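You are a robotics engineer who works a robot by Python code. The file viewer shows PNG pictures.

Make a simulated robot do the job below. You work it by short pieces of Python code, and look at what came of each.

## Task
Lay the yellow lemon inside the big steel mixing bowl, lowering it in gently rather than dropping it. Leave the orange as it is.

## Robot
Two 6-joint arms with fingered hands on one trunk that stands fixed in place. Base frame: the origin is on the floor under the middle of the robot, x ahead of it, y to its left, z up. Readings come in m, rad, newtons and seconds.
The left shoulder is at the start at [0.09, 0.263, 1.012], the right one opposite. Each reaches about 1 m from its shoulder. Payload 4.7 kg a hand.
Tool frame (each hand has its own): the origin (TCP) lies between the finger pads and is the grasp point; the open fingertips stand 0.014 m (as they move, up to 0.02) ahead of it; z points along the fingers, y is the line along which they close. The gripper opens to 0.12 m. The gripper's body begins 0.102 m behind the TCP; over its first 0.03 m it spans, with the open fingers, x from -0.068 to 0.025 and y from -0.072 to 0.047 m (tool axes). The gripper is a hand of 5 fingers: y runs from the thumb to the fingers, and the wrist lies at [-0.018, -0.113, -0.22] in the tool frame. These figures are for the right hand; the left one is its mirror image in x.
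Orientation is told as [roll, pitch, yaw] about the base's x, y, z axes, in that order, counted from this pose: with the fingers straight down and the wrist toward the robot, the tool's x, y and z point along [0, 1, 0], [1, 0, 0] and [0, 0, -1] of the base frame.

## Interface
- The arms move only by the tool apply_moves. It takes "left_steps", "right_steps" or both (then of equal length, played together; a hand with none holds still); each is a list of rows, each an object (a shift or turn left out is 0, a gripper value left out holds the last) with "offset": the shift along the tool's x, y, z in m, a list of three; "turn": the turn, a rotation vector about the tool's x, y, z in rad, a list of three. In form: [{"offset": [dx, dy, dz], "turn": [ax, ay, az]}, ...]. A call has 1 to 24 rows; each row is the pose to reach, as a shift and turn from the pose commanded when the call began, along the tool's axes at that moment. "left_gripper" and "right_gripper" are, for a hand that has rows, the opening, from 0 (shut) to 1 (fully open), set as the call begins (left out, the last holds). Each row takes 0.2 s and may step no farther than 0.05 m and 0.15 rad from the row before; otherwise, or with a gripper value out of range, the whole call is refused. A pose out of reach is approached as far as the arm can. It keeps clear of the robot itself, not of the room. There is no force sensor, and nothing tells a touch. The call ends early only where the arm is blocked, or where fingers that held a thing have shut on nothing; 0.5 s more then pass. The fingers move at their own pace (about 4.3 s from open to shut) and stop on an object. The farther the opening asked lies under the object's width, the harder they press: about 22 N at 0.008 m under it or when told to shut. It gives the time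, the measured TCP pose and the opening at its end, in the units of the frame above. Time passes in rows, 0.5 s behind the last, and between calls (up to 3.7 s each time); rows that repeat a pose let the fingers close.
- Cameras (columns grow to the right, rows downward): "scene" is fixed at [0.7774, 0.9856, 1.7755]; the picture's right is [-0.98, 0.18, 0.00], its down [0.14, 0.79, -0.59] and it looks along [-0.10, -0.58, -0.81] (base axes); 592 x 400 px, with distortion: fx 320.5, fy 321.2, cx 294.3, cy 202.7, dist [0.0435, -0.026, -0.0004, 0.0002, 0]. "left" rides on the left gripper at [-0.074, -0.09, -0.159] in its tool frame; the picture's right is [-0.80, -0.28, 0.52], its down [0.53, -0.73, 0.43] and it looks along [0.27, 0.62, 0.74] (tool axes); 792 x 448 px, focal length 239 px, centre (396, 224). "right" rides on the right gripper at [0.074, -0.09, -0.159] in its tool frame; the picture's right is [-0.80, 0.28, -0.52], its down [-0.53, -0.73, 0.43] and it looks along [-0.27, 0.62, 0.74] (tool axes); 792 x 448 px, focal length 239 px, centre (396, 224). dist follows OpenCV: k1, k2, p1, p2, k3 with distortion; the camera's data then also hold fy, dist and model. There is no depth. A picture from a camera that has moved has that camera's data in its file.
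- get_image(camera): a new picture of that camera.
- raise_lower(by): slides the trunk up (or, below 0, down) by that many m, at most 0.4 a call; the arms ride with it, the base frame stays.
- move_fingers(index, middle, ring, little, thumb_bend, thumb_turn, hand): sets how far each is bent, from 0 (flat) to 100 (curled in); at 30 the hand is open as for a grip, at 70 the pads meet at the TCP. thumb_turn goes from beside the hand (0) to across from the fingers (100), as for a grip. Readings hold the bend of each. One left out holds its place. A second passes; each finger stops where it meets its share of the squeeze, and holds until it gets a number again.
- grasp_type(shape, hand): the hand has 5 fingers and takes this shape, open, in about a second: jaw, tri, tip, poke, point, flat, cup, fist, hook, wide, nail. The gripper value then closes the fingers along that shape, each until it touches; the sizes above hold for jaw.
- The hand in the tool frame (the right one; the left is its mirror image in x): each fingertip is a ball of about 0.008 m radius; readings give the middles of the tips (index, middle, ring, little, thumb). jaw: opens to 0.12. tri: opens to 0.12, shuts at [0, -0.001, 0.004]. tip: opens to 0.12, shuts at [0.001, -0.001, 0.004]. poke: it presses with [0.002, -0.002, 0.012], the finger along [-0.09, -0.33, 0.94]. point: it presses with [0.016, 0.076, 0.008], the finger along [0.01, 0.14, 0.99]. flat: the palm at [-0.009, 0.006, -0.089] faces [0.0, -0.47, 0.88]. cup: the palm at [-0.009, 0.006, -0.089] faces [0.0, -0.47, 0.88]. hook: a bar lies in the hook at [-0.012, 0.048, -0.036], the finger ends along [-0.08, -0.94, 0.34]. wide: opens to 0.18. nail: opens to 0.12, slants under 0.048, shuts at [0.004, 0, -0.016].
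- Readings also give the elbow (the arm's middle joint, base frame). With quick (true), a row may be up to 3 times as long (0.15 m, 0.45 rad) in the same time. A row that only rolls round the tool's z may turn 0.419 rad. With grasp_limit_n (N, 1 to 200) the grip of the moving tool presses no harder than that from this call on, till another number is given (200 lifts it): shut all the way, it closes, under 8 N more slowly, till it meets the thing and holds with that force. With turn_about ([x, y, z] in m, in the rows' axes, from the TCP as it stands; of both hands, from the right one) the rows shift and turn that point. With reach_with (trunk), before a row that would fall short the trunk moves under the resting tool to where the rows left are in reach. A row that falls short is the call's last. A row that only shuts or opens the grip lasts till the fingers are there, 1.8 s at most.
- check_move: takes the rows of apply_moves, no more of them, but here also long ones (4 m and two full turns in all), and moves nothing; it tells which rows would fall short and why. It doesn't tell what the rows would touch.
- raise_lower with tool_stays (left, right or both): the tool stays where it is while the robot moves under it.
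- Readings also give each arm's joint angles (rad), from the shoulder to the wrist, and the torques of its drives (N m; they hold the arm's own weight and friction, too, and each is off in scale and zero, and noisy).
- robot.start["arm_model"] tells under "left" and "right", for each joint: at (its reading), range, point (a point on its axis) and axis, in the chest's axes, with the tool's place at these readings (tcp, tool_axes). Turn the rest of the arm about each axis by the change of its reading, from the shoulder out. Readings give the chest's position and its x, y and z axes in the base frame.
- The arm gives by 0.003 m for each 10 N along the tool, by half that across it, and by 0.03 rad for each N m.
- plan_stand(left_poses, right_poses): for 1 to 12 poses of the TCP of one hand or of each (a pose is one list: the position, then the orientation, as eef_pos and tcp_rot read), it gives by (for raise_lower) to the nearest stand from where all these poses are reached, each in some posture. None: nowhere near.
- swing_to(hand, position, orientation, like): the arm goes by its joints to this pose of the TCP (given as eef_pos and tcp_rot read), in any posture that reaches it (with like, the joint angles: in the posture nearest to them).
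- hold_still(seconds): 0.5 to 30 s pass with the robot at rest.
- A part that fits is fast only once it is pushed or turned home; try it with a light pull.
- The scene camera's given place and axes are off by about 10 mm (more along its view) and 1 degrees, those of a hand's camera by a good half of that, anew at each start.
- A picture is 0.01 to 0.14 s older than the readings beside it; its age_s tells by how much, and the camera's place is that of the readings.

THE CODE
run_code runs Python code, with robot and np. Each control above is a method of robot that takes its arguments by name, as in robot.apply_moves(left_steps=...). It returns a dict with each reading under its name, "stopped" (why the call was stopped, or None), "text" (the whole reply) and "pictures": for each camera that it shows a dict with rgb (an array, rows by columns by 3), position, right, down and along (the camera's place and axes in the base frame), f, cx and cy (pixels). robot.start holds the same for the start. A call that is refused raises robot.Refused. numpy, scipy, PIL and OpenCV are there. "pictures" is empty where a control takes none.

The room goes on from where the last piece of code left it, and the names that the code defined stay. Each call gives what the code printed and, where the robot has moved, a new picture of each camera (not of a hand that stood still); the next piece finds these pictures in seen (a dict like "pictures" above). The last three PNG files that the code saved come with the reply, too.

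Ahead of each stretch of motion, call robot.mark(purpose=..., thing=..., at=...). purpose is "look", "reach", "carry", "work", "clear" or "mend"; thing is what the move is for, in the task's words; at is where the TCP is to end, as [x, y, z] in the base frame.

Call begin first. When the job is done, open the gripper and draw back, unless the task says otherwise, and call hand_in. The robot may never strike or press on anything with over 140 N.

Request:
begin()

```text
The code runs in /workdir/runs/start0.
t: 0.0
left_eef_pos: [0.2969, 0.4174, 1.1804]
left_tcp_rot: [0.0, 0.002, 0.0]
left_grip_width: 0.1196
left_shape: jaw
left_bend: [30.0, 30.0, 30.0, 30.0, 30.0, 97.0]
left_fingertips: [[-0.0066, 0.0682, 0.0035], [0.013, 0.068, 0.0043], [0.0336, 0.0692, 0.0003], [0.0517, 0.0664, -0.0221], [-0.0003, -0.0687, 0.0035]]
left_joint angles: [1.096, 2.114, 0.0, 2.114, -0.942, 1.688, -2.379]
left_joint torques: [2.93, 9.39, -0.12, -5.9, -0.93, -0.83, -0.1]
left_elbow: [0.014, 0.6381, 1.2067]
right_eef_pos: [0.7045, 0.0746, 1.2724]
right_tcp_rot: [-0.002, 0.002, 0.0]
right_grip_width: 0.1196
right_shape: jaw
right_bend: [30.0, 30.0, 30.0, 30.0, 30.0, 97.0]
right_fingertips: [[0.0073, 0.0676, 0.0034], [-0.0129, 0.0678, 0.0049], [-0.0336, 0.0695, 0.0002], [-0.0507, 0.0669, -0.0213], [-0.0003, -0.0681, 0.0032]]
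right_joint angles: [2.18, 0.08, 0.0, 0.468, 0.234, -1.918, 0.49]
right_joint torques: [23.55, 14.21, 0.36, 6.42, -0.51, 1.08, 0.11]
right_elbow: [0.4118, -0.0892, 1.2603]
trunk travel left (down, up): [-0.477, 0.463]
chest position: [0.0036, 0.0028, 1.0007]
chest axes: [[1.0, 0.0, -0.003], [0.0, 1.0, -0.0026], [0.003, 0.0026, 1.0]]
at 0 s; pictures: scene, right, left
```

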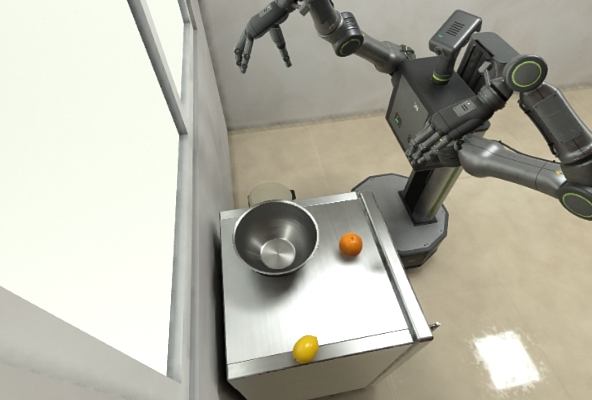

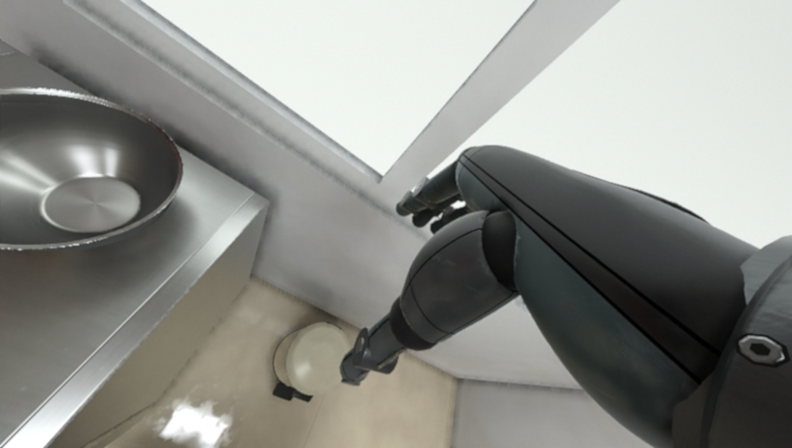

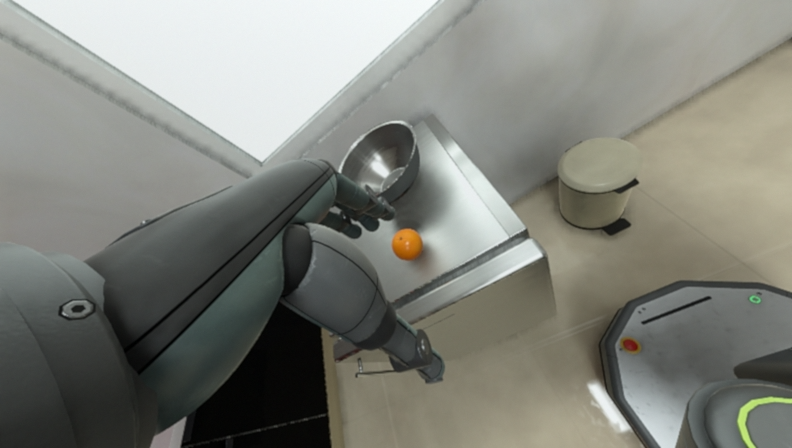

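```python
from PIL import Image
import cv2, json
S=robot.start
print(S.keys())
for k,p in S['pictures'].items():
    print(k,{a:b for a,b in p.items() if a!='rgb'})
    Image.fromarray(p['rgb']).save(f'start_{k}.png')
print(S['arm_model'])
def crop(p,box,s,name):
    im=Image.fromarray(p['rgb']).crop(box)
    im=im.resize((im.width*s,im.height*s),Image.BICUBIC); im.save(name)
crop(S['pictures']['scene'],(200,170,460,400),5,'a.png')
crop(S['pictures']['left'],(320,90,580,400),4,'b.png')
crop(S['pictures']['right'],(0,50,300,448),3,'c.png')
```

```text
dict_keys(['stopped', 'text', 't', 'left_eef_pos', 'left_tcp_rot', 'left_grip_width', 'left_shape', 'left_bend', 'left_fingertips', 'left_joint angles', 'left_joint torques', 'left_elbow', 'right_eef_pos', 'right_tcp_rot', 'right_grip_width', 'right_shape', 'right_bend', 'right_fingertips', 'right_joint angles', 'right_joint torques', 'right_elbow', 'trunk travel left (down, up)', 'chest position', 'chest axes', 'pictures', 'arm_model'])
scene {'position': array([0.7774, 0.9856, 1.7755]), 'right': array([-0.9841,  0.1777,  0.    ]), 'down': array([ 0.1435,  0.7944, -0.5902]), 'along': array([-0.1049, -0.5808, -0.8072]), 'f': 320.5, 'cx': 294.3, 'cy': 202.7, 'fy': 321.2, 'dist': array([ 0.0435, -0.026 , -0.0004,  0.0002,  0.    ]), 'model': 'radial', 'age_s': 0.032}
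right {'position': array([0.6168, 0.1497, 1.4311]), 'right': array([ 0.2794, -0.8035,  0.5258]), 'down': array([-0.7335, -0.5319, -0.4232]), 'along': array([ 0.6196, -0.2674, -0.7379]), 'f': 238.7, 'cx': 396.0, 'cy': 224.0, 'age_s': 0.033}
left {'position': array([0.2066, 0.3459, 1.3395]), 'right': array([-0.2806, -0.804 , -0.5243]), 'down': array([-0.7327,  0.5322, -0.424 ]), 'along': array([ 0.6199,  0.2652, -0.7384]), 'f': 238.7, 'cx': 396.0, 'cy': 224.0, 'age_s': 0.027}
{'left': {'at': [1.09572, 2.1129, 0.0, 2.11342, -0.9423, 1.68808, -2.37853], 'range': [[-1.15192, 2.96706], [-0.40143, 2.56563], [0.0, 0.0], [0.03491, 2.51327], [-2.86234, 2.86234], [-2.00713, 2.00713], [-3.00197, 3.00197]], 'point': [[0.067, 0.1887, 0.001], [0.0868, 0.2607, 0.0128], [0.0593, 0.3752, 0.0632], [0.01, 0.6338, 0.2083], [0.0638, 0.5823, 0.2882], [0.1747, 0.4297, 0.4046], [0.2081, 0.4299, 0.3609]], 'axis': [[0.0009, -0.9546, -0.298], [0.4548, -0.265, 0.8503], [0.0, 0.0, 0.0], [0.8644, 0.3611, -0.3498], [-0.5001, 0.6886, -0.5251], [0.5497, 0.721, 0.4219], [-0.6059, -0.0035, 0.7955]], 'slides': [False, False, False, False, False, False, False], 'tcp': [0.2893, 0.4128, 0.1848], 'tool_axes': [[-0.0001, 1.0, 0.0043], [1.0, 0.0001, 0.0052], [0.0052, 0.0043, -1.0]]}, 'right': {'at': [2.18061, 0.08063, 0.0, 0.46722, 0.2344, -1.91794, 0.49096], 'range': [[-1.15192, 2.96706], [-0.40143, 2.56563], [0.0, 0.0], [0.03491, 2.51327], [-2.86234, 2.86234], [-2.00713, 2.00713], [-3.00197, 3.00197]], 'point': [[0.067, -0.1938, 0.0], [0.0852, -0.2591, 0.0335], [0.1875, -0.2115, 0.0941], [0.4075, -0.0925, 0.2608], [0.4832, -0.0481, 0.3259], [0.5838, 0.0495, 0.4977], [0.6171, 0.0497, 0.4539]], 'axis': [[-0.0009, -0.9561, 0.2931], [0.5752, -0.2402, -0.782], [0.0, 0.0, 0.0], [0.1772, -0.8966, 0.4058], [0.4539, 0.4403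, 0.7747], [0.3751, -0.883, 0.2821], [0.6056, 0.0031, -0.7958]], 'slides': [False, False, False, False, False, False, False], 'tcp': [0.6983, 0.0682, 0.278], 'tool_axes': [[0.0001, 1.0, 0.004], [1.0, -0.0001, 0.0048], [0.0048, 0.004, -1.0]]}}
at 0 s; pictures: a.png, b.png, c.png
```

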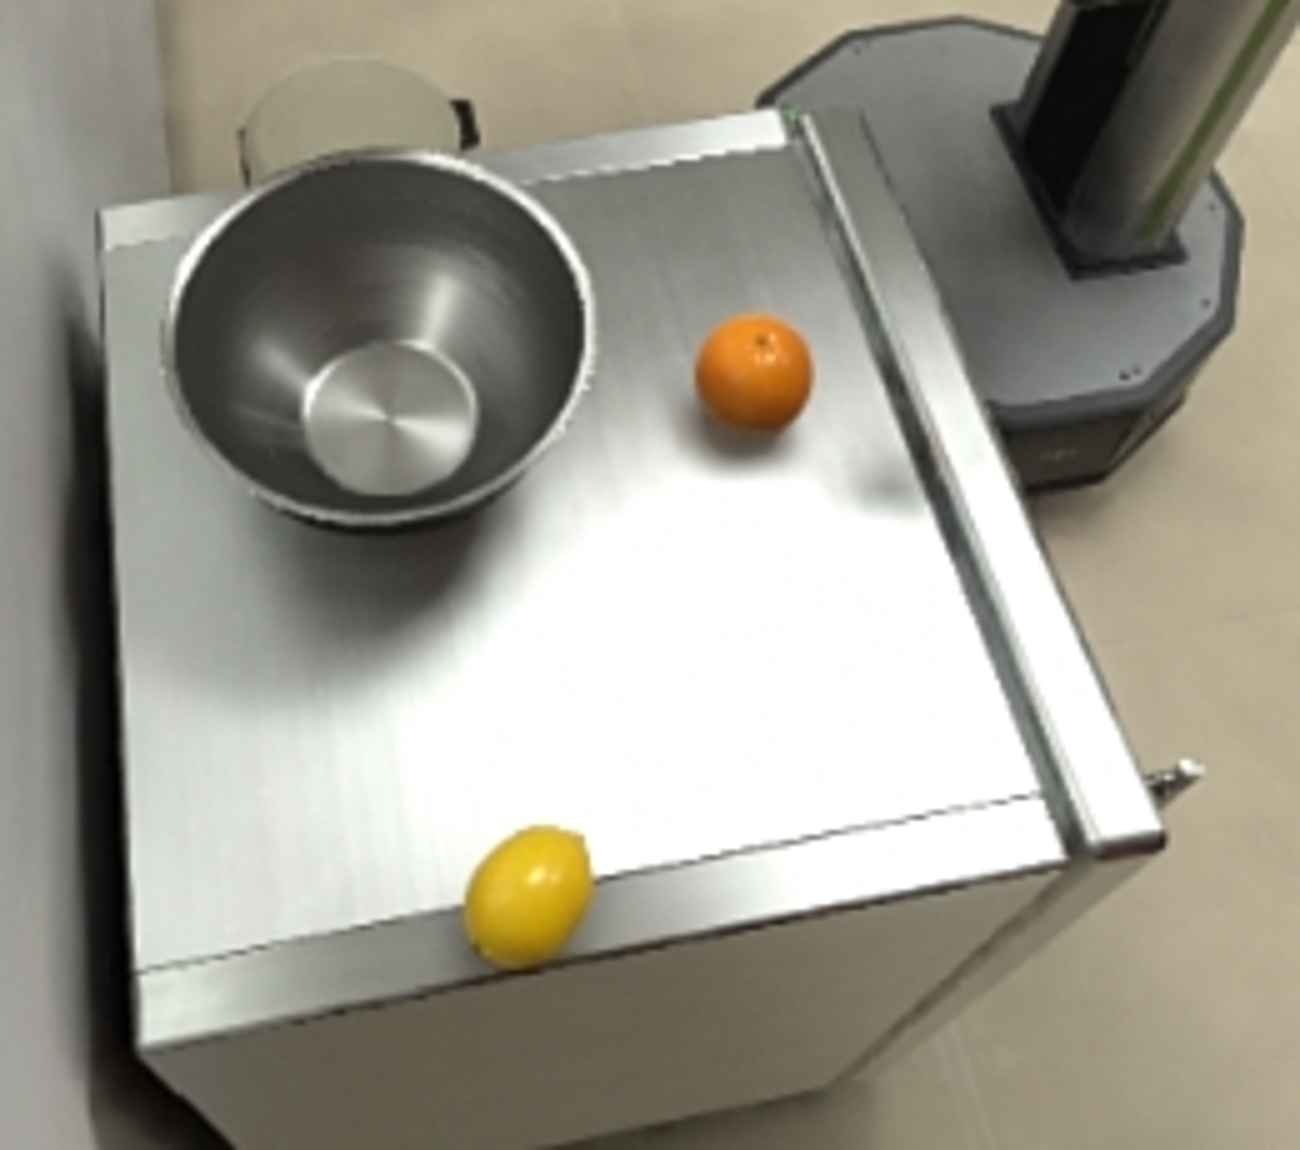

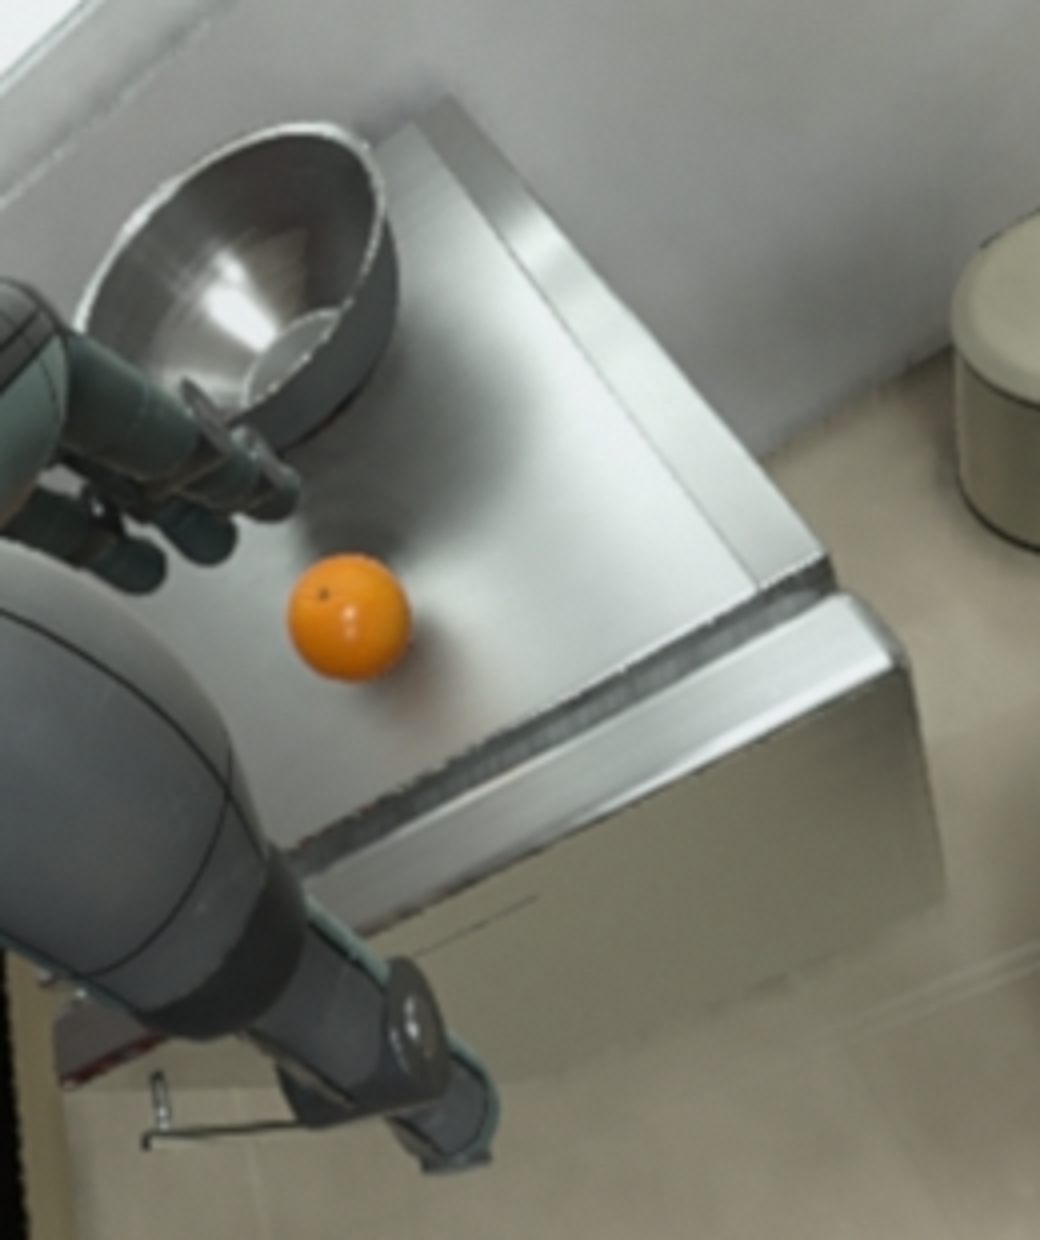

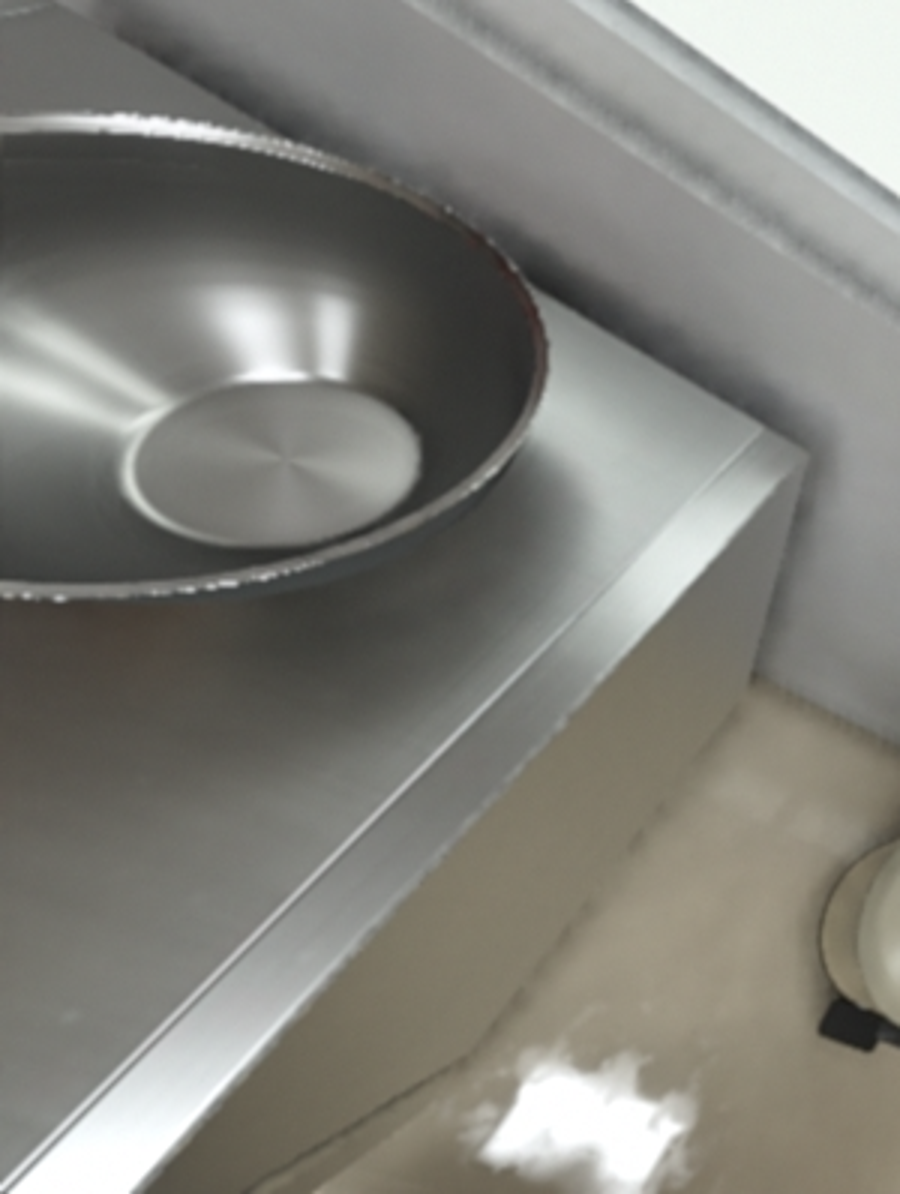

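```python
np.set_printoptions(precision=4,suppress=True)
def ray(p,u,v):
    if 'dist' in p and p.get('dist') is not None:
        K=np.array([[p['f'],0,p['cx']],[0,p.get('fy',p['f']),p['cy']],[0,0,1]])
        x,y=cv2.undistortPoints(np.array([[[u,v]]],float),K,np.array(p['dist'],float))[0,0]
    else:
        x=(u-p['cx'])/p['f'];y=(v-p['cy'])/p['f']
    d=x*np.array(p['right'])+y*np.array(p['down'])+np.array(p['along'])
    return np.array(p['position']),d/np.linalg.norm(d)
def proj(p,X):
    X=np.atleast_2d(X)-np.array(p['position'])
    c=np.stack([X@p['right'],X@p['down'],X@p['along']],1)
    if 'dist' in p:
        K=np.array([[p['f'],0,p['cx']],[0,p.get('fy',p['f']),p['cy']],[0,0,1]])
        return cv2.projectPoints(c,np.zeros(3),np.zeros(3),K,np.array(p['dist'],float))[0][:,0]
    return np.stack([p['f']*c[:,0]/c[:,2]+p['cx'],p['f']*c[:,1]/c[:,2]+p['cy']],1)
def tri(rs):
    A=np.zeros((3,3));b=np.zeros(3)
    for o,d in rs:
        M=np.eye(3)-np.outer(d,d);A+=M;b+=M@o
    X=np.linalg.solve(A,b)
    return X,[round(float(np.linalg.norm(np.cross(X-o,d))),4) for o,d in rs]
def onz(p,u,v,z):
    o,d=ray(p,u,v);return o+d*(z-o[2])/d[2]
P0=S['pictures'];sc,le,ri=P0['scene'],P0['left'],P0['right']
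a=lambda x,y:(200+x/5-.5,170+y/5-.5)
b=lambda x,y:(320+x/4-.5,90+y/4-.5)
c=lambda x,y:(x/3-.5,50+y/3-.5)
print('orange',tri([ray(sc,*a(754,373)),ray(le,*b(349,618))]))
print('stem',tri([ray(sc,*a(762,341)),ray(le,*b(323,595))]))
print('far right corner',tri([ray(sc,*a(98,211)),ray(le,*b(448,92)),ray(ri,*c(806,456))]))
print('far right seam',tri([ray(sc,*a(102,250)),ray(le,*b(414,126)),ray(ri,*c(762,429))]))
print('near right corner',tri([ray(sc,*a(780,110)),ray(le,*b(826,552))]))
print('near right seam',tri([ray(sc,*a(788,146)),ray(le,*b(759,586))]))
print('bowl base',tri([ray(sc,*a(390,420)),ray(ri,*c(286,461))]))
```

```text
orange (array([0.5196, 0.5157, 0.8685]), [0.0122, 0.0122])
stem (array([0.5186, 0.513 , 0.9044]), [0.012, 0.012])
far right corner (array([0.9368, 0.2783, 0.8368]), [0.0214, 0.0178, 0.0062])
far right seam (array([0.9355, 0.3154, 0.8362]), [0.0191, 0.0157, 0.0086])
near right corner (array([0.424 , 0.276 , 0.8252]), [0.0151, 0.0151])
near right seam (array([0.4273, 0.3107, 0.8235]), [0.0135, 0.0135])
bowl base (array([0.7533, 0.4978, 0.8347]), [0.0083, 0.0083])
at 0 s; pictures: none, as the robot has not moved
```

```python
from scipy.spatial.transform import Rotation as Rot
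R0=np.array([[0,1,0],[1,0,0],[0,0,-1.]]).T
def Rtool(rpy): return Rot.from_euler('xyz',rpy).as_matrix()@R0
from PIL import ImageDraw
def tips(S,h):
    return np.array(S[h+'_eef_pos'])+np.array(S[h+'_fingertips'])@Rtool(S[h+'_tcp_rot']).T
def overlay(p,box,s,name,pts=None,uv=None):
    im=Image.fromarray(p['rgb']).crop(box)
    im=im.resize((im.width*s,im.height*s),Image.BICUBIC);d=ImageDraw.Draw(im)
    L=[]
    if pts is not None: L+=list(proj(p,pts))
    if uv is not None: L+=list(uv)
    for u,v in L:
        x=(u+.5-box[0])*s;y=(v+.5-box[1])*s
        d.ellipse((x-2,y-2,x+2,y+2),fill=(255,0,0))
    im.save(name)
T=np.vstack([tips(S,'left'),tips(S,'right')])
overlay(sc,(220,0,320,90),10,'a.png',T)
overlay(sc,(390,90,500,190),10,'b.png',T)
overlay(le,(300,150,480,400),5,'c.png',T[:5])
print(onz(sc,*a(528,897),0.865))
```

```text
[0.7156 0.8025 0.865 ]
at 0 s; pictures: a.png, b.png, c.png
```

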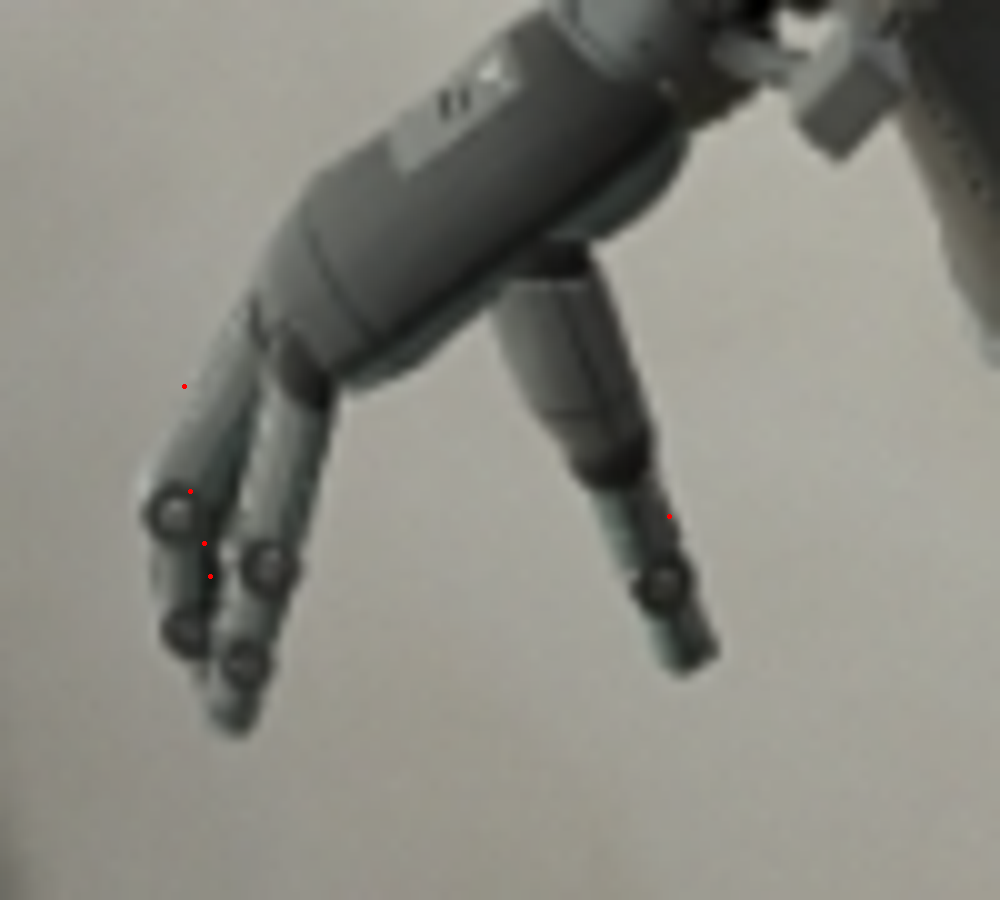

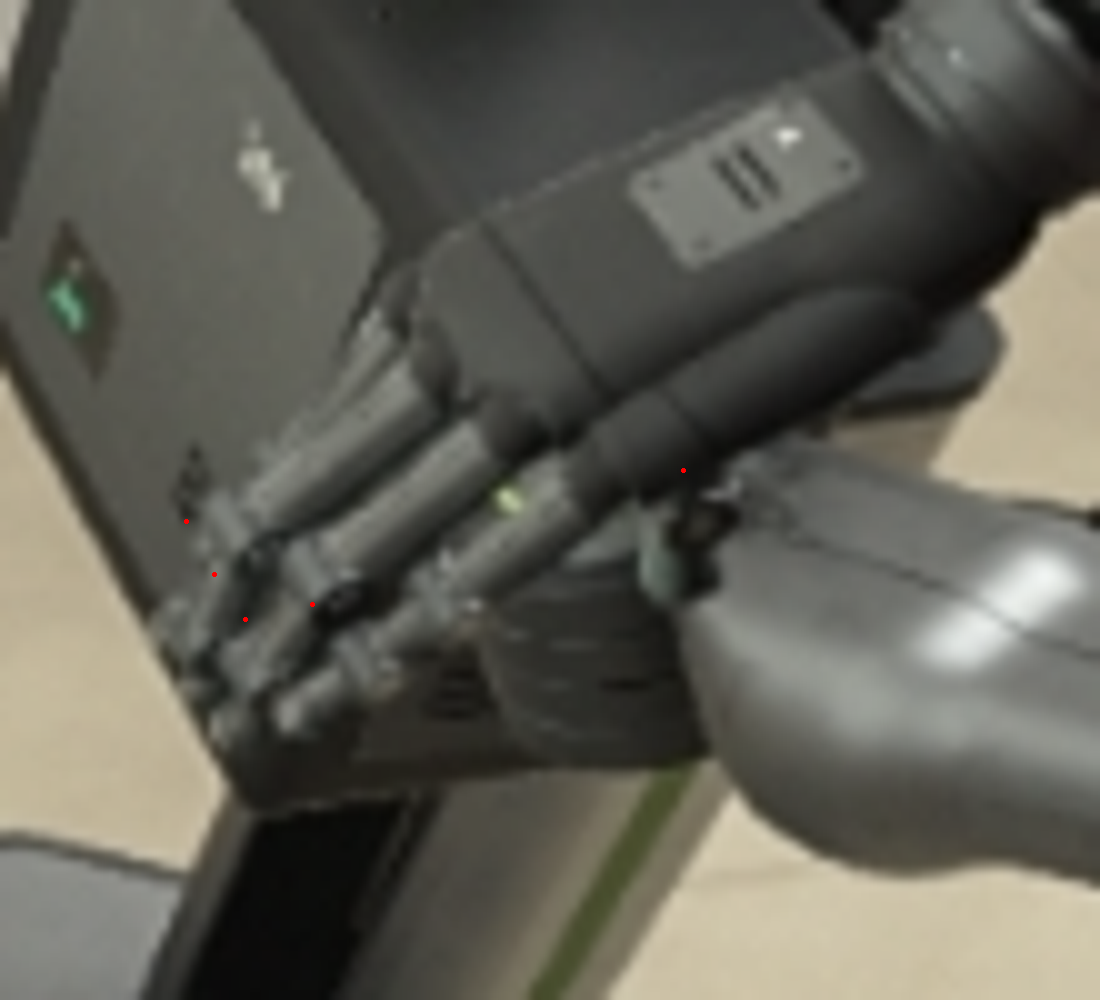

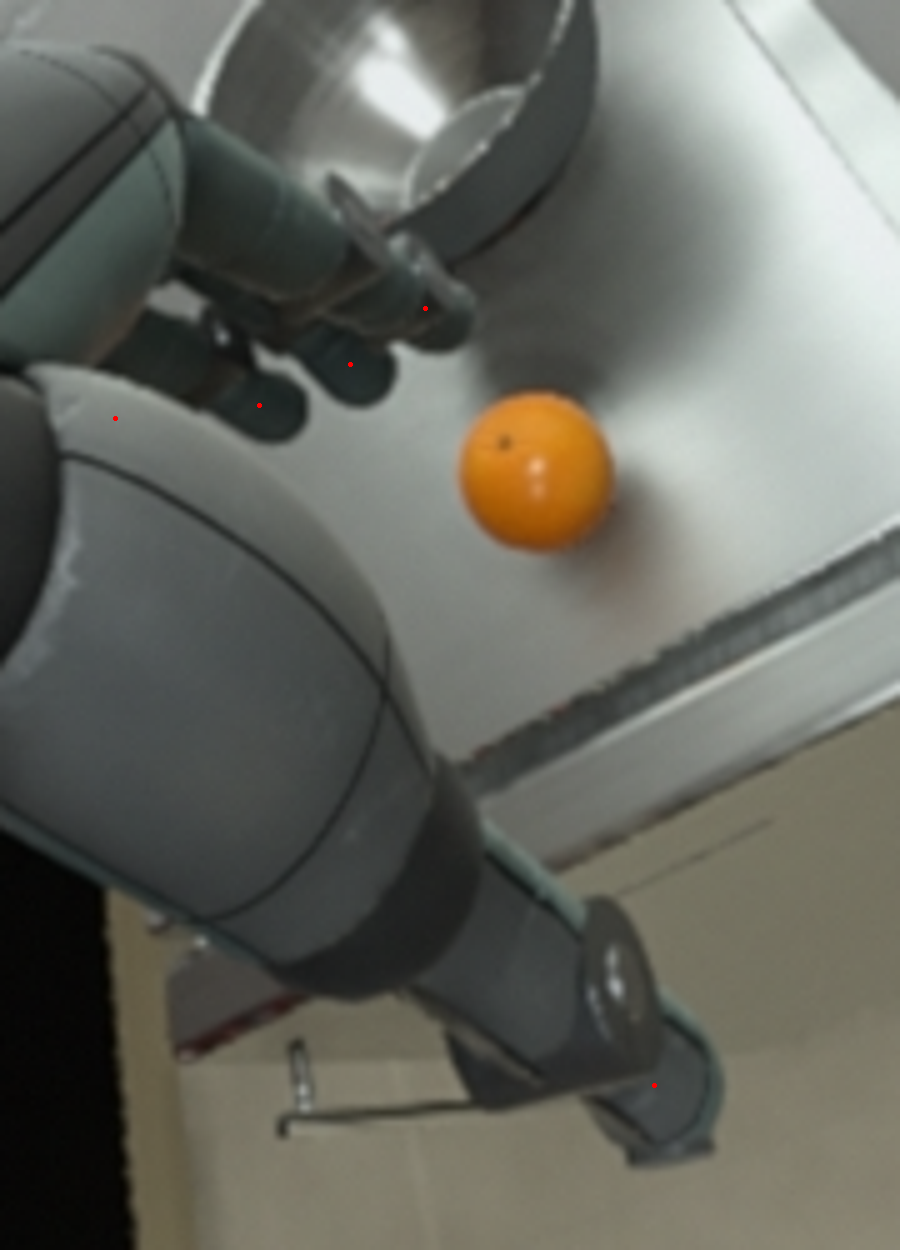

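```python
overlay(ri,(320,150,500,400),5,'c.png',T[5:])
from scipy.optimize import least_squares
def adj(p,x):
    q=dict(p);B=np.stack([p['right'],p['down'],p['along']],1)
    U,_,Vt=np.linalg.svd(B);B=U@Vt
    q['position']=np.array(p['position'])+B@x[:3]
    B2=B@Rot.from_rotvec(x[3:6]).as_matrix()
    q['right'],q['down'],q['along']=B2.T
    return q
def cv(box,s): return lambda x,y:(box[0]+x/s-.5,box[1]+y/s-.5)
fa=cv((220,0),10);fb=cv((390,90),10);fc=cv((300,150),5)
known=[('scene',T[5],fa(232,715),1),('scene',T[9],fa(686,648),1),('scene',T[3],fb(295,712),1),('scene',T[2],fb(235,725),1),('scene',T[4],fb(660,580),1.5),
('left',T[0],fc(438,316),1),('left',T[1],fc(360,372),1),('left',T[2],fc(272,408),1),('left',T[4],fc(666,1100),3)]
tp={'frc':[('scene',a(98,211)),('left',b(448,92)),('right',c(806,456))],
'frs':[('scene',a(102,250)),('left',b(414,126)),('right',c(762,429))],
'nrc':[('scene',a(780,110)),('left',b(826,552))],
'nrs':[('scene',a(788,146)),('left',b(759,586))],
'fls':[('scene',a(138,973))],
'nls':[('scene',a(1042,792))],
'base':[('scene',a(390,420)),('right',c(286,461))],
'orange':[('scene',a(754,373)),('left',b(349,618))],
'stem':[('scene',a(762,341)),('left',b(323,595))]}
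rim=[('scene',a(*q)) for q in [(168,340),(200,250),(280,180),(390,153),(480,172),(560,240),(591,330),(560,425),(480,493),(370,521),(270,497),(195,430)]]+\
[('left',b(*q)) for q in [(85,315),(130,228),(210,158),(310,128),(365,155),(380,215),(355,290),(300,362)]]+\
[('right',c(*q)) for q in [(10,124),(140,123),(300,152),(440,210),(520,280),(543,355),(510,445),(400,525),(250,578),(60,595)]]
names=list(tp)
X0=[]
for n in names:
    X0.append(tri([ray(P0[k],*uv) for k,uv in tp[n]])[0] if len(tp[n])>1 else onz(sc,*tp[n][0][1],0.83))
def unpack(x):
    C={'scene':adj(sc,x[0:6]),'left':adj(le,x[6:12]),'right':adj(ri,x[12:18])}
    return C,x[18],x[19:23],dict(zip(names,x[23:].reshape(-1,3)))
def res(x):
    C,zt,rm,X=unpack(x);r=[]
    r+=list(x[0:3]/[.01,.01,.015])+list(x[3:6]/.0175)
    for o in(6,12): r+=list(x[o:o+3]/.005)+list(x[o+3:o+6]/.01)
    for k,Xk,uv,s in known: r+=list((proj(C[k],Xk)[0]-uv)/s)
    for n in names:
        for k,uv in tp[n]: r+=list((proj(C[k],X[n])[0]-uv)/.7)
    for n in names[:6]: r.append((X[n][2]-zt)/.001)
    r.append((X['base'][2]-zt-.004)/.003)
    r+=list((X['base'][:2]-rm[:2])/.001)
    e1=X['frs']-X['nrs'];e2=X['fls']-X['frs']
    r+=list((X['nls']-X['nrs']-e2)[:2]/.003); r.append(e1@e2/.002)
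    for k,uv in rim: r.append((np.linalg.norm(onz(C[k],*uv,rm[2])[:2]-rm[:2])-rm[3])/.002)
    return np.array(r)
x0=np.r_[np.zeros(18),.83,.75,.5,.95,.13,np.ravel(X0)]
sol=least_squares(res,x0,x_scale=.01);xs=sol.x
C,zt,rm,X=unpack(xs)
print(sol.cost,len(sol.fun),xs[:18].reshape(3,6),zt,rm,X,sep='\n')
print(np.sqrt(np.diag(np.linalg.inv(sol.jac.T@sol.jac)))[:23])
print(np.round(sol.fun,1))
print('lemon',onz(C['scene'],*a(528,897),zt+.03))
```

```text
12.937040335217779
114
[[-0.0003 -0.0106 -0.0125  0.0197 -0.0046  0.0047]
 [-0.0001 -0.0025 -0.0011 -0.006  -0.0091  0.0005]
 [ 0.0006  0.0035  0.0002 -0.0005 -0.0025 -0.0093]]
0.8558752983308248
[0.7477 0.4773 0.9776 0.1254]
{'frc': array([0.9275, 0.2722, 0.8559]), 'frs': array([0.9265, 0.309 , 0.8557]), 'nrc': array([0.4224, 0.2725, 0.8561]), 'nrs': array([0.4243, 0.3069, 0.8559]), 'fls': array([0.9253, 0.7752, 0.8559]), 'nls': array([0.4222, 0.7734, 0.8559]), 'base': array([0.7478, 0.4772, 0.8582]), 'orange': array([0.5146, 0.5051, 0.8924]), 'stem': array([0.5135, 0.5023, 0.927 ])}
[0.0061 0.0058 0.0045 0.0062 0.006  0.004  0.0013 0.0012 0.0023 0.004
 0.0049 0.0056 0.0035 0.0035 0.0036 0.006  0.0061 0.0064 0.0039 0.0024
 0.0021 0.0026 0.0007]
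[-0.  -1.1 -0.8  1.1 -0.3  0.3 -0.  -0.5 -0.2 -0.6 -0.9  0.1  0.1  0.7
  0.  -0.1 -0.2 -0.9  0.  -0.3 -0.6  0.3  1.   0.1  0.5  0.1  0.7 -0.2
 -0.3 -0.3  0.6 -0.5  0.1  0.5 -0.1 -0.6  0.6 -0.   0.5  0.3  0.3 -0.7
  0.5  0.8 -0.5 -1.1  0.3  0.2 -0.7  0.2  0.2  0.3  0.2  0.2  0.   0.1
  0.3  0.1 -0.2  0.  -0.2 -0.4 -0.2 -0.1 -0.3 -0.2 -0.1  0.3 -0.3 -0.3
 -0.1  0.3  0.  -0.2  0.2  0.1  0.   0.  -0.5  0.1 -0.1 -0.3  0.1  0.2
 -0.2 -0.8 -0.2  0.7  0.5 -0.8  0.1  0.   0.   0.7  0.2 -0.5 -1.5  1.1
  0.2 -0.5 -0.2  0.5  0.3 -0.3 -0.7  0.3  0.2  0.7  0.8 -0.4 -0.5 -0.8
  0.4  0.5]
lemon [0.7181 0.7829 0.8859]
at 0 s; pictures: c.png
```

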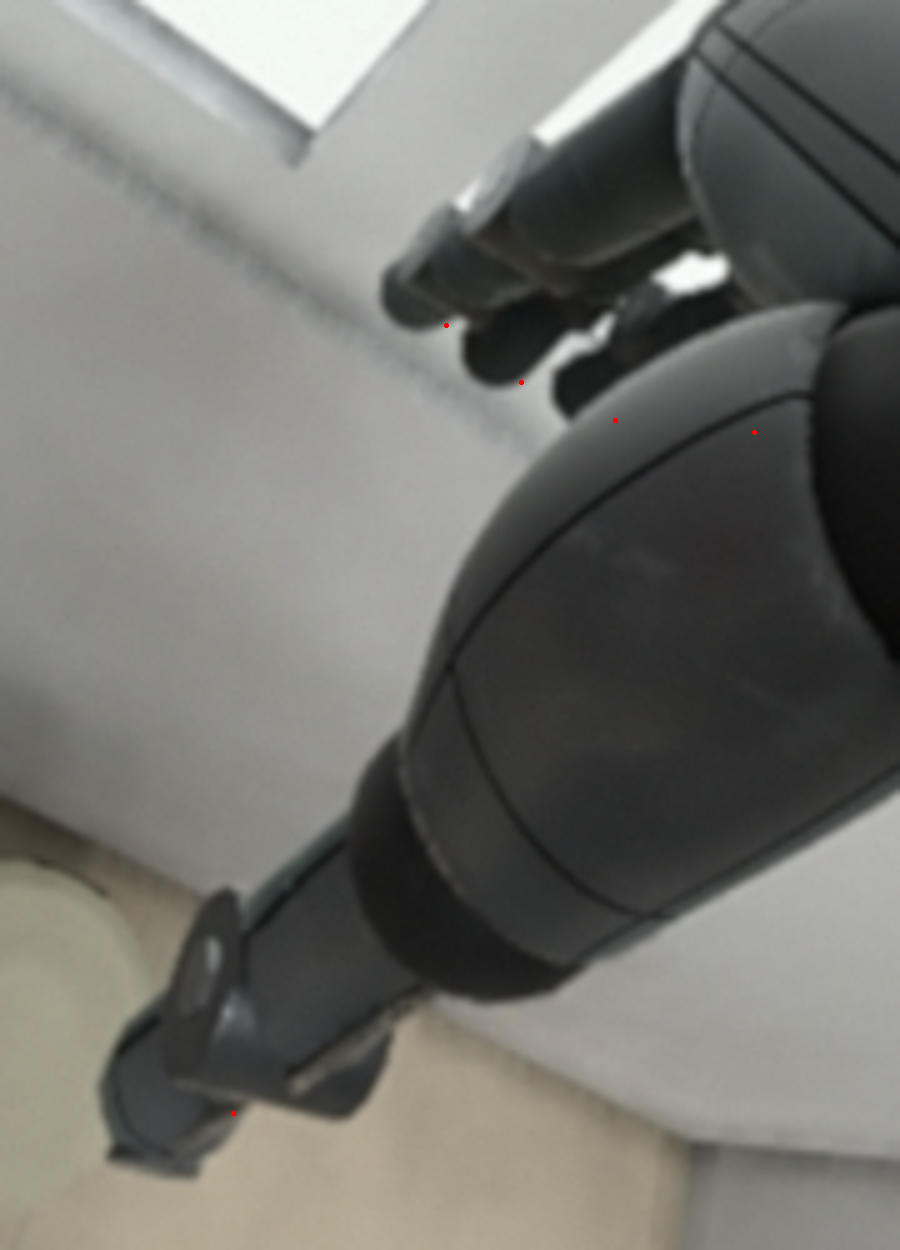

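```python
known+= [('right',T[5],fc(416,294),1),('right',T[6],fc(498,349),1),('right',T[7],fc(588,386),1.3),('right',T[9],fc(165,1108),4)]
sol=least_squares(res,xs,x_scale=.01);xs=sol.x
C,zt,rm,X=unpack(xs)
print(sol.cost,len(sol.fun),xs[:18].reshape(3,6),zt,rm,X,sep='\n')
def lemon_contour(p,box,s=6):
    im=np.array(Image.fromarray(p['rgb']).crop(box).resize(((box[2]-box[0])*s,(box[3]-box[1])*s),Image.BICUBIC)).astype(float)
    y=(np.minimum(im[...,0],im[...,1]*1.2)-im[...,2])
    m=(y>np.percentile(y[y>50],50)*.45).astype(np.uint8)
    cs,_=cv2.findContours(m,cv2.RETR_EXTERNAL,cv2.CHAIN_APPROX_NONE)
    k=max(cs,key=cv2.contourArea)[:,0].astype(float)
    return (k+.5)/s-.5+box[:2]
k0=lemon_contour(sc,(280,325,335,375))[::10]
def ell_res(cam,k,cen,yaw,aa,bb):
    Rz=Rot.from_euler('z',yaw).as_matrix();D=np.array([1/aa,1/bb,1/bb]);r=[]
    for u,v in k:
        o,d=ray(cam,u,v);o2=Rz.T@(o-cen)*D;d2=Rz.T@d*D;d2/=np.linalg.norm(d2)
        r.append((np.linalg.norm(np.cross(o2,d2))-1)*bb)
    return np.array(r)
s2=least_squares(lambda x:ell_res(C['scene'],k0,np.array([x[0],x[1],zt+x[4]]),x[2],x[3],x[4])*1000,[.718,.783,.8,.04,.03]);print(s2.x,np.degrees(s2.x[2]),s2.cost)
print('tips',onz(C['scene'],*a(582,836),zt+.029),onz(C['scene'],*a(478,951),zt+.029))
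print('edge',onz(C['scene'],*a(140,1047),zt),onz(C['scene'],*a(1064,860),zt))
for q in [(303,415),(478,415),(390,342),(390,495)]: print(np.linalg.norm(onz(C['scene'],*a(*q),zt+.003)[:2]-rm[:2]))
overlay(sc,(280,325,335,375),16,'a.png',uv=k0)
```

```text
49.942094287634504
122
[[-0.0062 -0.0209 -0.0246  0.01   -0.0064  0.0206]
 [-0.0027 -0.0002 -0.0042  0.0031  0.0046  0.0127]
 [ 0.025   0.0036 -0.0005 -0.0107 -0.0028 -0.0093]]
0.8420487716809094
[0.7579 0.4696 0.9697 0.1286]
{'frc': array([0.9422, 0.255 , 0.8421]), 'frs': array([0.9411, 0.2936, 0.842 ]), 'nrc': array([0.4237, 0.2659, 0.8422]), 'nrs': array([0.4261, 0.3009, 0.842 ]), 'fls': array([0.9458, 0.7714, 0.842 ]), 'nls': array([0.429 , 0.778 , 0.8421]), 'base': array([0.7575, 0.4697, 0.8448]), 'orange': array([0.5208, 0.503 , 0.8824]), 'stem': array([0.5193, 0.5002, 0.9183])}
[0.7298 0.7805 0.5383 0.0385 0.0292] 30.84264511861771 3.2866301158293685
tips [0.6954 0.7577 0.871 ] [0.7628 0.8029 0.871 ]
edge [0.947  0.8073 0.842 ] [0.4308 0.8142 0.842 ]
0.059111838162003626
0.05874196967107161
0.05935279810775438
0.05506039104180898
at 0 s; pictures: a.png
```

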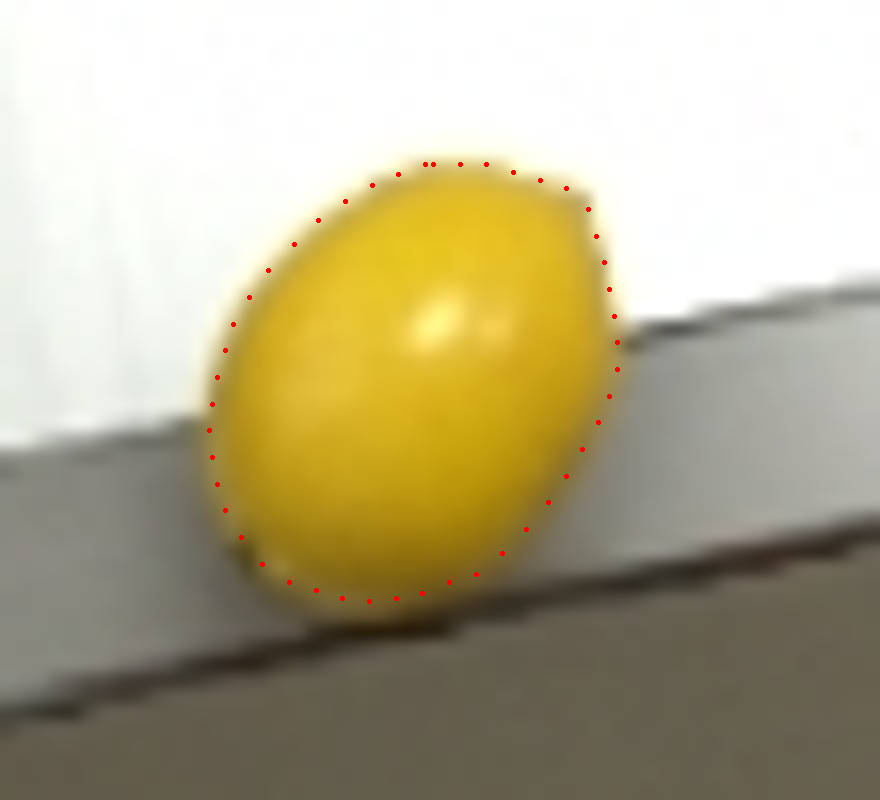

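```python
fd=cv((320,150),5)
known=known[:9]+[('right',T[5],fd(416,294),1),('right',T[6],fd(498,349),1),('right',T[7],fd(588,386),1.3),('right',T[9],fd(165,1108),4)]
sol=least_squares(res,xs,x_scale=.01);xs=sol.x
C,zt,rm,X=unpack(xs)
print(sol.cost,len(sol.fun),xs[:18].reshape(3,6),zt,rm,X,sep='\n')
s2=least_squares(lambda x:ell_res(C['scene'],k0,np.array([x[0],x[1],zt+x[4]]),x[2],x[3],x[4])*1000,[.718,.783,.8,.04,.03]);print(s2.x,np.degrees(s2.x[2]),s2.cost)
print('tips',onz(C['scene'],*a(582,836),zt+.029),onz(C['scene'],*a(478,951),zt+.029))
print('edge',onz(C['scene'],*a(140,1047),zt),onz(C['scene'],*a(1064,860),zt))
import inspect
print([m for m in dir(robot) if not m.startswith('_')])
```

```text
17.800990393664414
122
[[-0.0033 -0.0131 -0.0151  0.0175 -0.0035  0.0091]
 [-0.0009 -0.002  -0.002  -0.0039 -0.0045  0.0045]
 [ 0.0071  0.0056  0.0035 -0.0029 -0.0062 -0.0058]]
0.8521460202698652
[0.7503 0.4747 0.975  0.1262]
{'frc': array([0.9303, 0.2675, 0.8522]), 'frs': array([0.9295, 0.3046, 0.852 ]), 'nrc': array([0.4223, 0.2706, 0.8523]), 'nrs': array([0.4244, 0.3053, 0.8522]), 'fls': array([0.9305, 0.7736, 0.8522]), 'nls': array([0.4241, 0.7744, 0.8522]), 'base': array([0.7503, 0.4747, 0.8547]), 'orange': array([0.516 , 0.5043, 0.8896]), 'stem': array([0.5148, 0.5015, 0.9245])}
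[0.7202 0.7802 0.5476 0.0377 0.0285] 31.37617370960313 3.14896163192301
tips [0.6867 0.7577 0.8811] [0.7524 0.8026 0.8811]
edge [0.9319 0.8084 0.8521] [0.4259 0.8104 0.8521]
['Refused', 'start']
at 0 s; pictures: none, as the robot has not moved
```

```python
AM=S['arm_model']['left']
def fk(q,st=S):
    Rm=np.eye(3);t=np.zeros(3);pts=[]
    for i in range(7):
        p=np.array(AM['point'][i]);ax=np.array(AM['axis'][i]);pts.append(Rm@p+t)
        if i==2: continue
        Ri=Rot.from_rotvec(ax/np.linalg.norm(ax)*(q[i]-AM['at'][i])).as_matrix()
        t=Rm@(p-Ri@p)+t;Rm=Rm@Ri
    A=np.array(st['chest axes']).T;cp=np.array(st['chest position'])
    return cp+A@(Rm@AM['tcp']+t),A@Rm@np.array(AM['tool_axes']).T,[cp+A@p for p in pts]
print(fk(S['left_joint angles'])[:2])
idx=[0,1,3,4,5,6];rg=np.array(AM['range'])[idx]
def ik(p,Rm,q0):
    def f(x):
        q=np.zeros(7);q[idx]=x;pp,RR,_=fk(q)
        return np.r_[pp-p,.3*Rot.from_matrix(RR@Rm.T).as_rotvec()]
    s=least_squares(f,np.clip(np.array(q0)[idx],rg[:,0]+1e-4,rg[:,1]-1e-4),bounds=(rg[:,0],rg[:,1]))
    q=np.zeros(7);q[idx]=s.x;return q,np.linalg.norm(s.fun)
def Rg(yaw,tilt,pit=0): return Rot.from_euler('z',yaw,degrees=True).as_matrix()@R0@Rot.from_euler('y',tilt,degrees=True).as_matrix()@Rot.from_euler('x',pit,degrees=True).as_matrix()
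Lm=np.array([.720,.780,.8806])
from scipy.spatial.transform import Slerp
def track(p0,Ra,p1,Rb,q,n=12):
    sl=Slerp([0,1],Rot.from_matrix([Ra,Rb]));w=0
    for s in np.linspace(0,1,n+1)[1:]:
        q,e=ik(p0+(p1-p0)*s,sl(s).as_matrix(),q);w=max(w,e)
    return q,w
p0=np.array(S['left_eef_pos']);Ra=Rtool(S['left_tcp_rot'])
for yaw in(-57,-50,-42):
  for tilt in(25,30,35,40,45):
    Rb=Rg(yaw,tilt);q,e=track(p0,Ra,Lm-Rb@[.003,0,.005],Rb,S['left_joint angles'])
    print(yaw,tilt,Rb[:,2],np.round(q,2),round(e,4),fk(q)[2][3],fk(q)[2][5])
```

```text
(array([0.2931, 0.4161, 1.1836]), array([[-0.0002,  1.    ,  0.0024],
       [ 1.    ,  0.0002,  0.0028],
       [ 0.0028,  0.0024, -1.    ]]))
-57 25 [ 0.3544  0.2302 -0.9063] [-1.15  2.56  0.    0.87 -2.41 -0.96 -2.29] 0.1258 [0.3106 0.5548 1.1882] [0.5396 0.772  1.1002]
-57 30 [ 0.4193  0.2723 -0.866 ] [-1.15  2.55  0.    0.9  -2.35 -0.92 -2.39] 0.1116 [0.3085 0.5569 1.1878] [0.5353 0.7728 1.0914]
-57 35 [ 0.481   0.3124 -0.8192] [-1.15  2.54  0.    0.93 -2.28 -0.87 -2.51] 0.0991 [0.3062 0.5591 1.1874] [0.5304 0.7732 1.0814]
-57 40 [ 0.5391  0.3501 -0.766 ] [-1.15  2.53  0.    0.96 -2.19 -0.83 -2.64] 0.0892 [0.3036 0.5616 1.187 ] [0.5247 0.7731 1.0699]
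-57 45 [ 0.593   0.3851 -0.7071] [-1.15  2.53  0.    1.   -2.09 -0.8  -2.79] 0.0799 [0.3009 0.5642 1.1865] [0.5183 0.7723 1.0571]
-50 25 [ 0.3237  0.2717 -0.9063] [-1.15  2.57  0.    0.88 -2.4  -0.89 -2.2 ] 0.112 [0.3131 0.5524 1.1886] [0.543  0.7673 1.0977]
-50 30 [ 0.383   0.3214 -0.866 ] [-1.15  2.56  0.    0.91 -2.34 -0.84 -2.3 ] 0.0981 [0.3122 0.5532 1.1884] [0.5405 0.7662 1.0891]
-50 35 [ 0.4394  0.3687 -0.8192] [-1.15  2.56  0.    0.94 -2.26 -0.79 -2.43] 0.0844 [0.3107 0.5547 1.1882] [0.5366 0.7653 1.0788]
-50 40 [ 0.4924  0.4132 -0.766 ] [-1.15  2.55  0.    0.98 -2.16 -0.74 -2.57] 0.0743 [0.309  0.5565 1.1879] [0.5319 0.7638 1.067 ]
-50 45 [ 0.5417  0.4545 -0.7071] [-1.15  2.55  0.    1.02 -2.04 -0.7  -2.74] 0.0652 [0.307  0.5584 1.1876] [0.5262 0.7616 1.0535]
-42 25 [ 0.2828  0.3141 -0.9063] [-1.15  2.57  0.    0.89 -2.39 -0.81 -2.11] 0.0954 [0.3131 0.5524 1.1886] [0.5425 0.7662 1.0937]
-42 30 [ 0.3346  0.3716 -0.866 ] [-1.15  2.57  0.    0.92 -2.33 -0.76 -2.22] 0.0818 [0.3131 0.5524 1.1886] [0.5411 0.7635 1.0849]
-42 35 [ 0.3838  0.4263 -0.8192] [-1.15  2.57  0.    0.96 -2.24 -0.7  -2.35] 0.0683 [0.3131 0.5524 1.1886] [0.5394 0.7601 1.0747]
-42 40 [ 0.4301  0.4777 -0.766 ] [-1.15  2.57  0.    1.   -2.13 -0.64 -2.5 ] 0.0568 [0.3131 0.5524 1.1886] [0.5369 0.7558 1.0628]
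-42 45 [ 0.4731  0.5255 -0.7071] [-1.13  2.57  0.    1.06 -1.99 -0.57 -2.7 ] 0.0479 [0.3118 0.5511 1.1926] [0.534  0.7454 1.0505]
at 0 s; pictures: none, as the robot has not moved
```

```python
rng=np.random.default_rng(0)
def allik(p,Rm,n=14):
    out=[]
    for i in range(n):
        q0=np.zeros(7);q0[idx]=rng.uniform(rg[:,0],rg[:,1])
        q,e=ik(p,Rm,q0)
        if e<1e-4 and not any(np.abs(q-o).max()<.02 for o in out): out.append(q)
    return out
# wrist-position solutions only (first three joints)
def wik(w,n=10):
    out=[];best=9
    for i in range(n):
        def f(x):
            q=np.array(AM['at']);q[[0,1,3]]=x;return fk(q)[2][5]-w
        s=least_squares(f,rng.uniform(rg[:3,0],rg[:3,1]),bounds=(rg[:3,0],rg[:3,1]));e=np.linalg.norm(s.fun);best=min(best,e)
        if e<1e-4 and not any(np.abs(s.x-o).max()<.02 for o in out): out.append(s.x)
    return [np.round(o,2).tolist() for o in out],round(best,3)
pp,RR,pts=fk(S['left_joint angles']);wt=RR.T@(pts[5]-pp);print(wt,RR.T@(pts[6]-pp))
import time;t0=time.time()
for dz in(0,.15,-.15):
  for yaw,tilt in[(-57,35),(-57,45),(-57,55),(-45,45),(123,-10),(123,-25),(33,0)]:
    Rb=Rg(yaw,tilt);w=Lm+Rb@wt
    print(dz,yaw,tilt,w,wik(w-[0,0,dz],6))
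print(time.time()-t0)
```

```text
[ 0.0179 -0.1135 -0.2203] [ 0.0179 -0.0803 -0.1765]
0 -57 35 [0.5645 0.8143 1.0713] ([[0.89, 1.19, 0.7]], np.float64(0.0))
0 -57 45 [0.5381 0.7972 1.049 ] ([[0.68, 1.25, 0.95]], np.float64(0.0))
0 -57 55 [0.5154 0.7824 1.0216] ([[0.51, 1.28, 1.12]], np.float64(0.0))
0 -45 45 [0.5385 0.759  1.049 ] ([[0.61, 1.25, 1.13]], np.float64(0.0))
0 123 -10 [0.735  0.6544 1.0945] ([], np.float64(0.001))
0 123 -25 [0.6901 0.6253 1.0727] ([[1.02, 0.9, 0.93]], np.float64(0.0))
0 33 0 [0.6151 0.7332 1.1009] ([[0.95, 1.1, 0.88]], np.float64(0.0))
0.15 -57 35 [0.5645 0.8143 1.0713] ([[0.7, 1.09, 0.66]], np.float64(0.0))
0.15 -57 45 [0.5381 0.7972 1.049 ] ([[0.52, 1.11, 0.9]], np.float64(0.0))
0.15 -57 55 [0.5154 0.7824 1.0216] ([[0.39, 1.12, 1.04]], np.float64(0.0))
0.15 -45 45 [0.5385 0.759  1.049 ] ([[0.45, 1.11, 1.08]], np.float64(0.0))
0.15 123 -10 [0.735  0.6544 1.0945] ([], np.float64(0.001))
0.15 123 -25 [0.6901 0.6253 1.0727] ([[0.83, 0.81, 0.9]], np.float64(0.0))
0.15 33 0 [0.6151 0.7332 1.1009] ([[0.73, 1.01, 0.89]], np.float64(0.0))
-0.15 -57 35 [0.5645 0.8143 1.0713] ([[1.43, 1.2, 0.3]], np.float64(0.0))
-0.15 -57 45 [0.5381 0.7972 1.049 ] ([[1.05, 1.28, 0.79]], np.float64(0.0))
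-0.15 -57 55 [0.5154 0.7824 1.0216] ([[0.83, 1.35, 1.01]], np.float64(0.0))
-0.15 -45 45 [0.5385 0.759  1.049 ] ([[0.96, 1.29, 0.99], [-0.97, 2.54, 0.81]], np.float64(0.0))
-0.15 123 -10 [0.735  0.6544 1.0945] ([], np.float64(0.029))
-0.15 123 -25 [0.6901 0.6253 1.0727] ([[1.34, 0.93, 0.71]], np.float64(0.0))
-0.15 33 0 [0.6151 0.7332 1.1009] ([[1.38, 1.11, 0.57]], np.float64(0.0))
1.1611168384552002
at 0 s; pictures: none, as the robot has not moved
```

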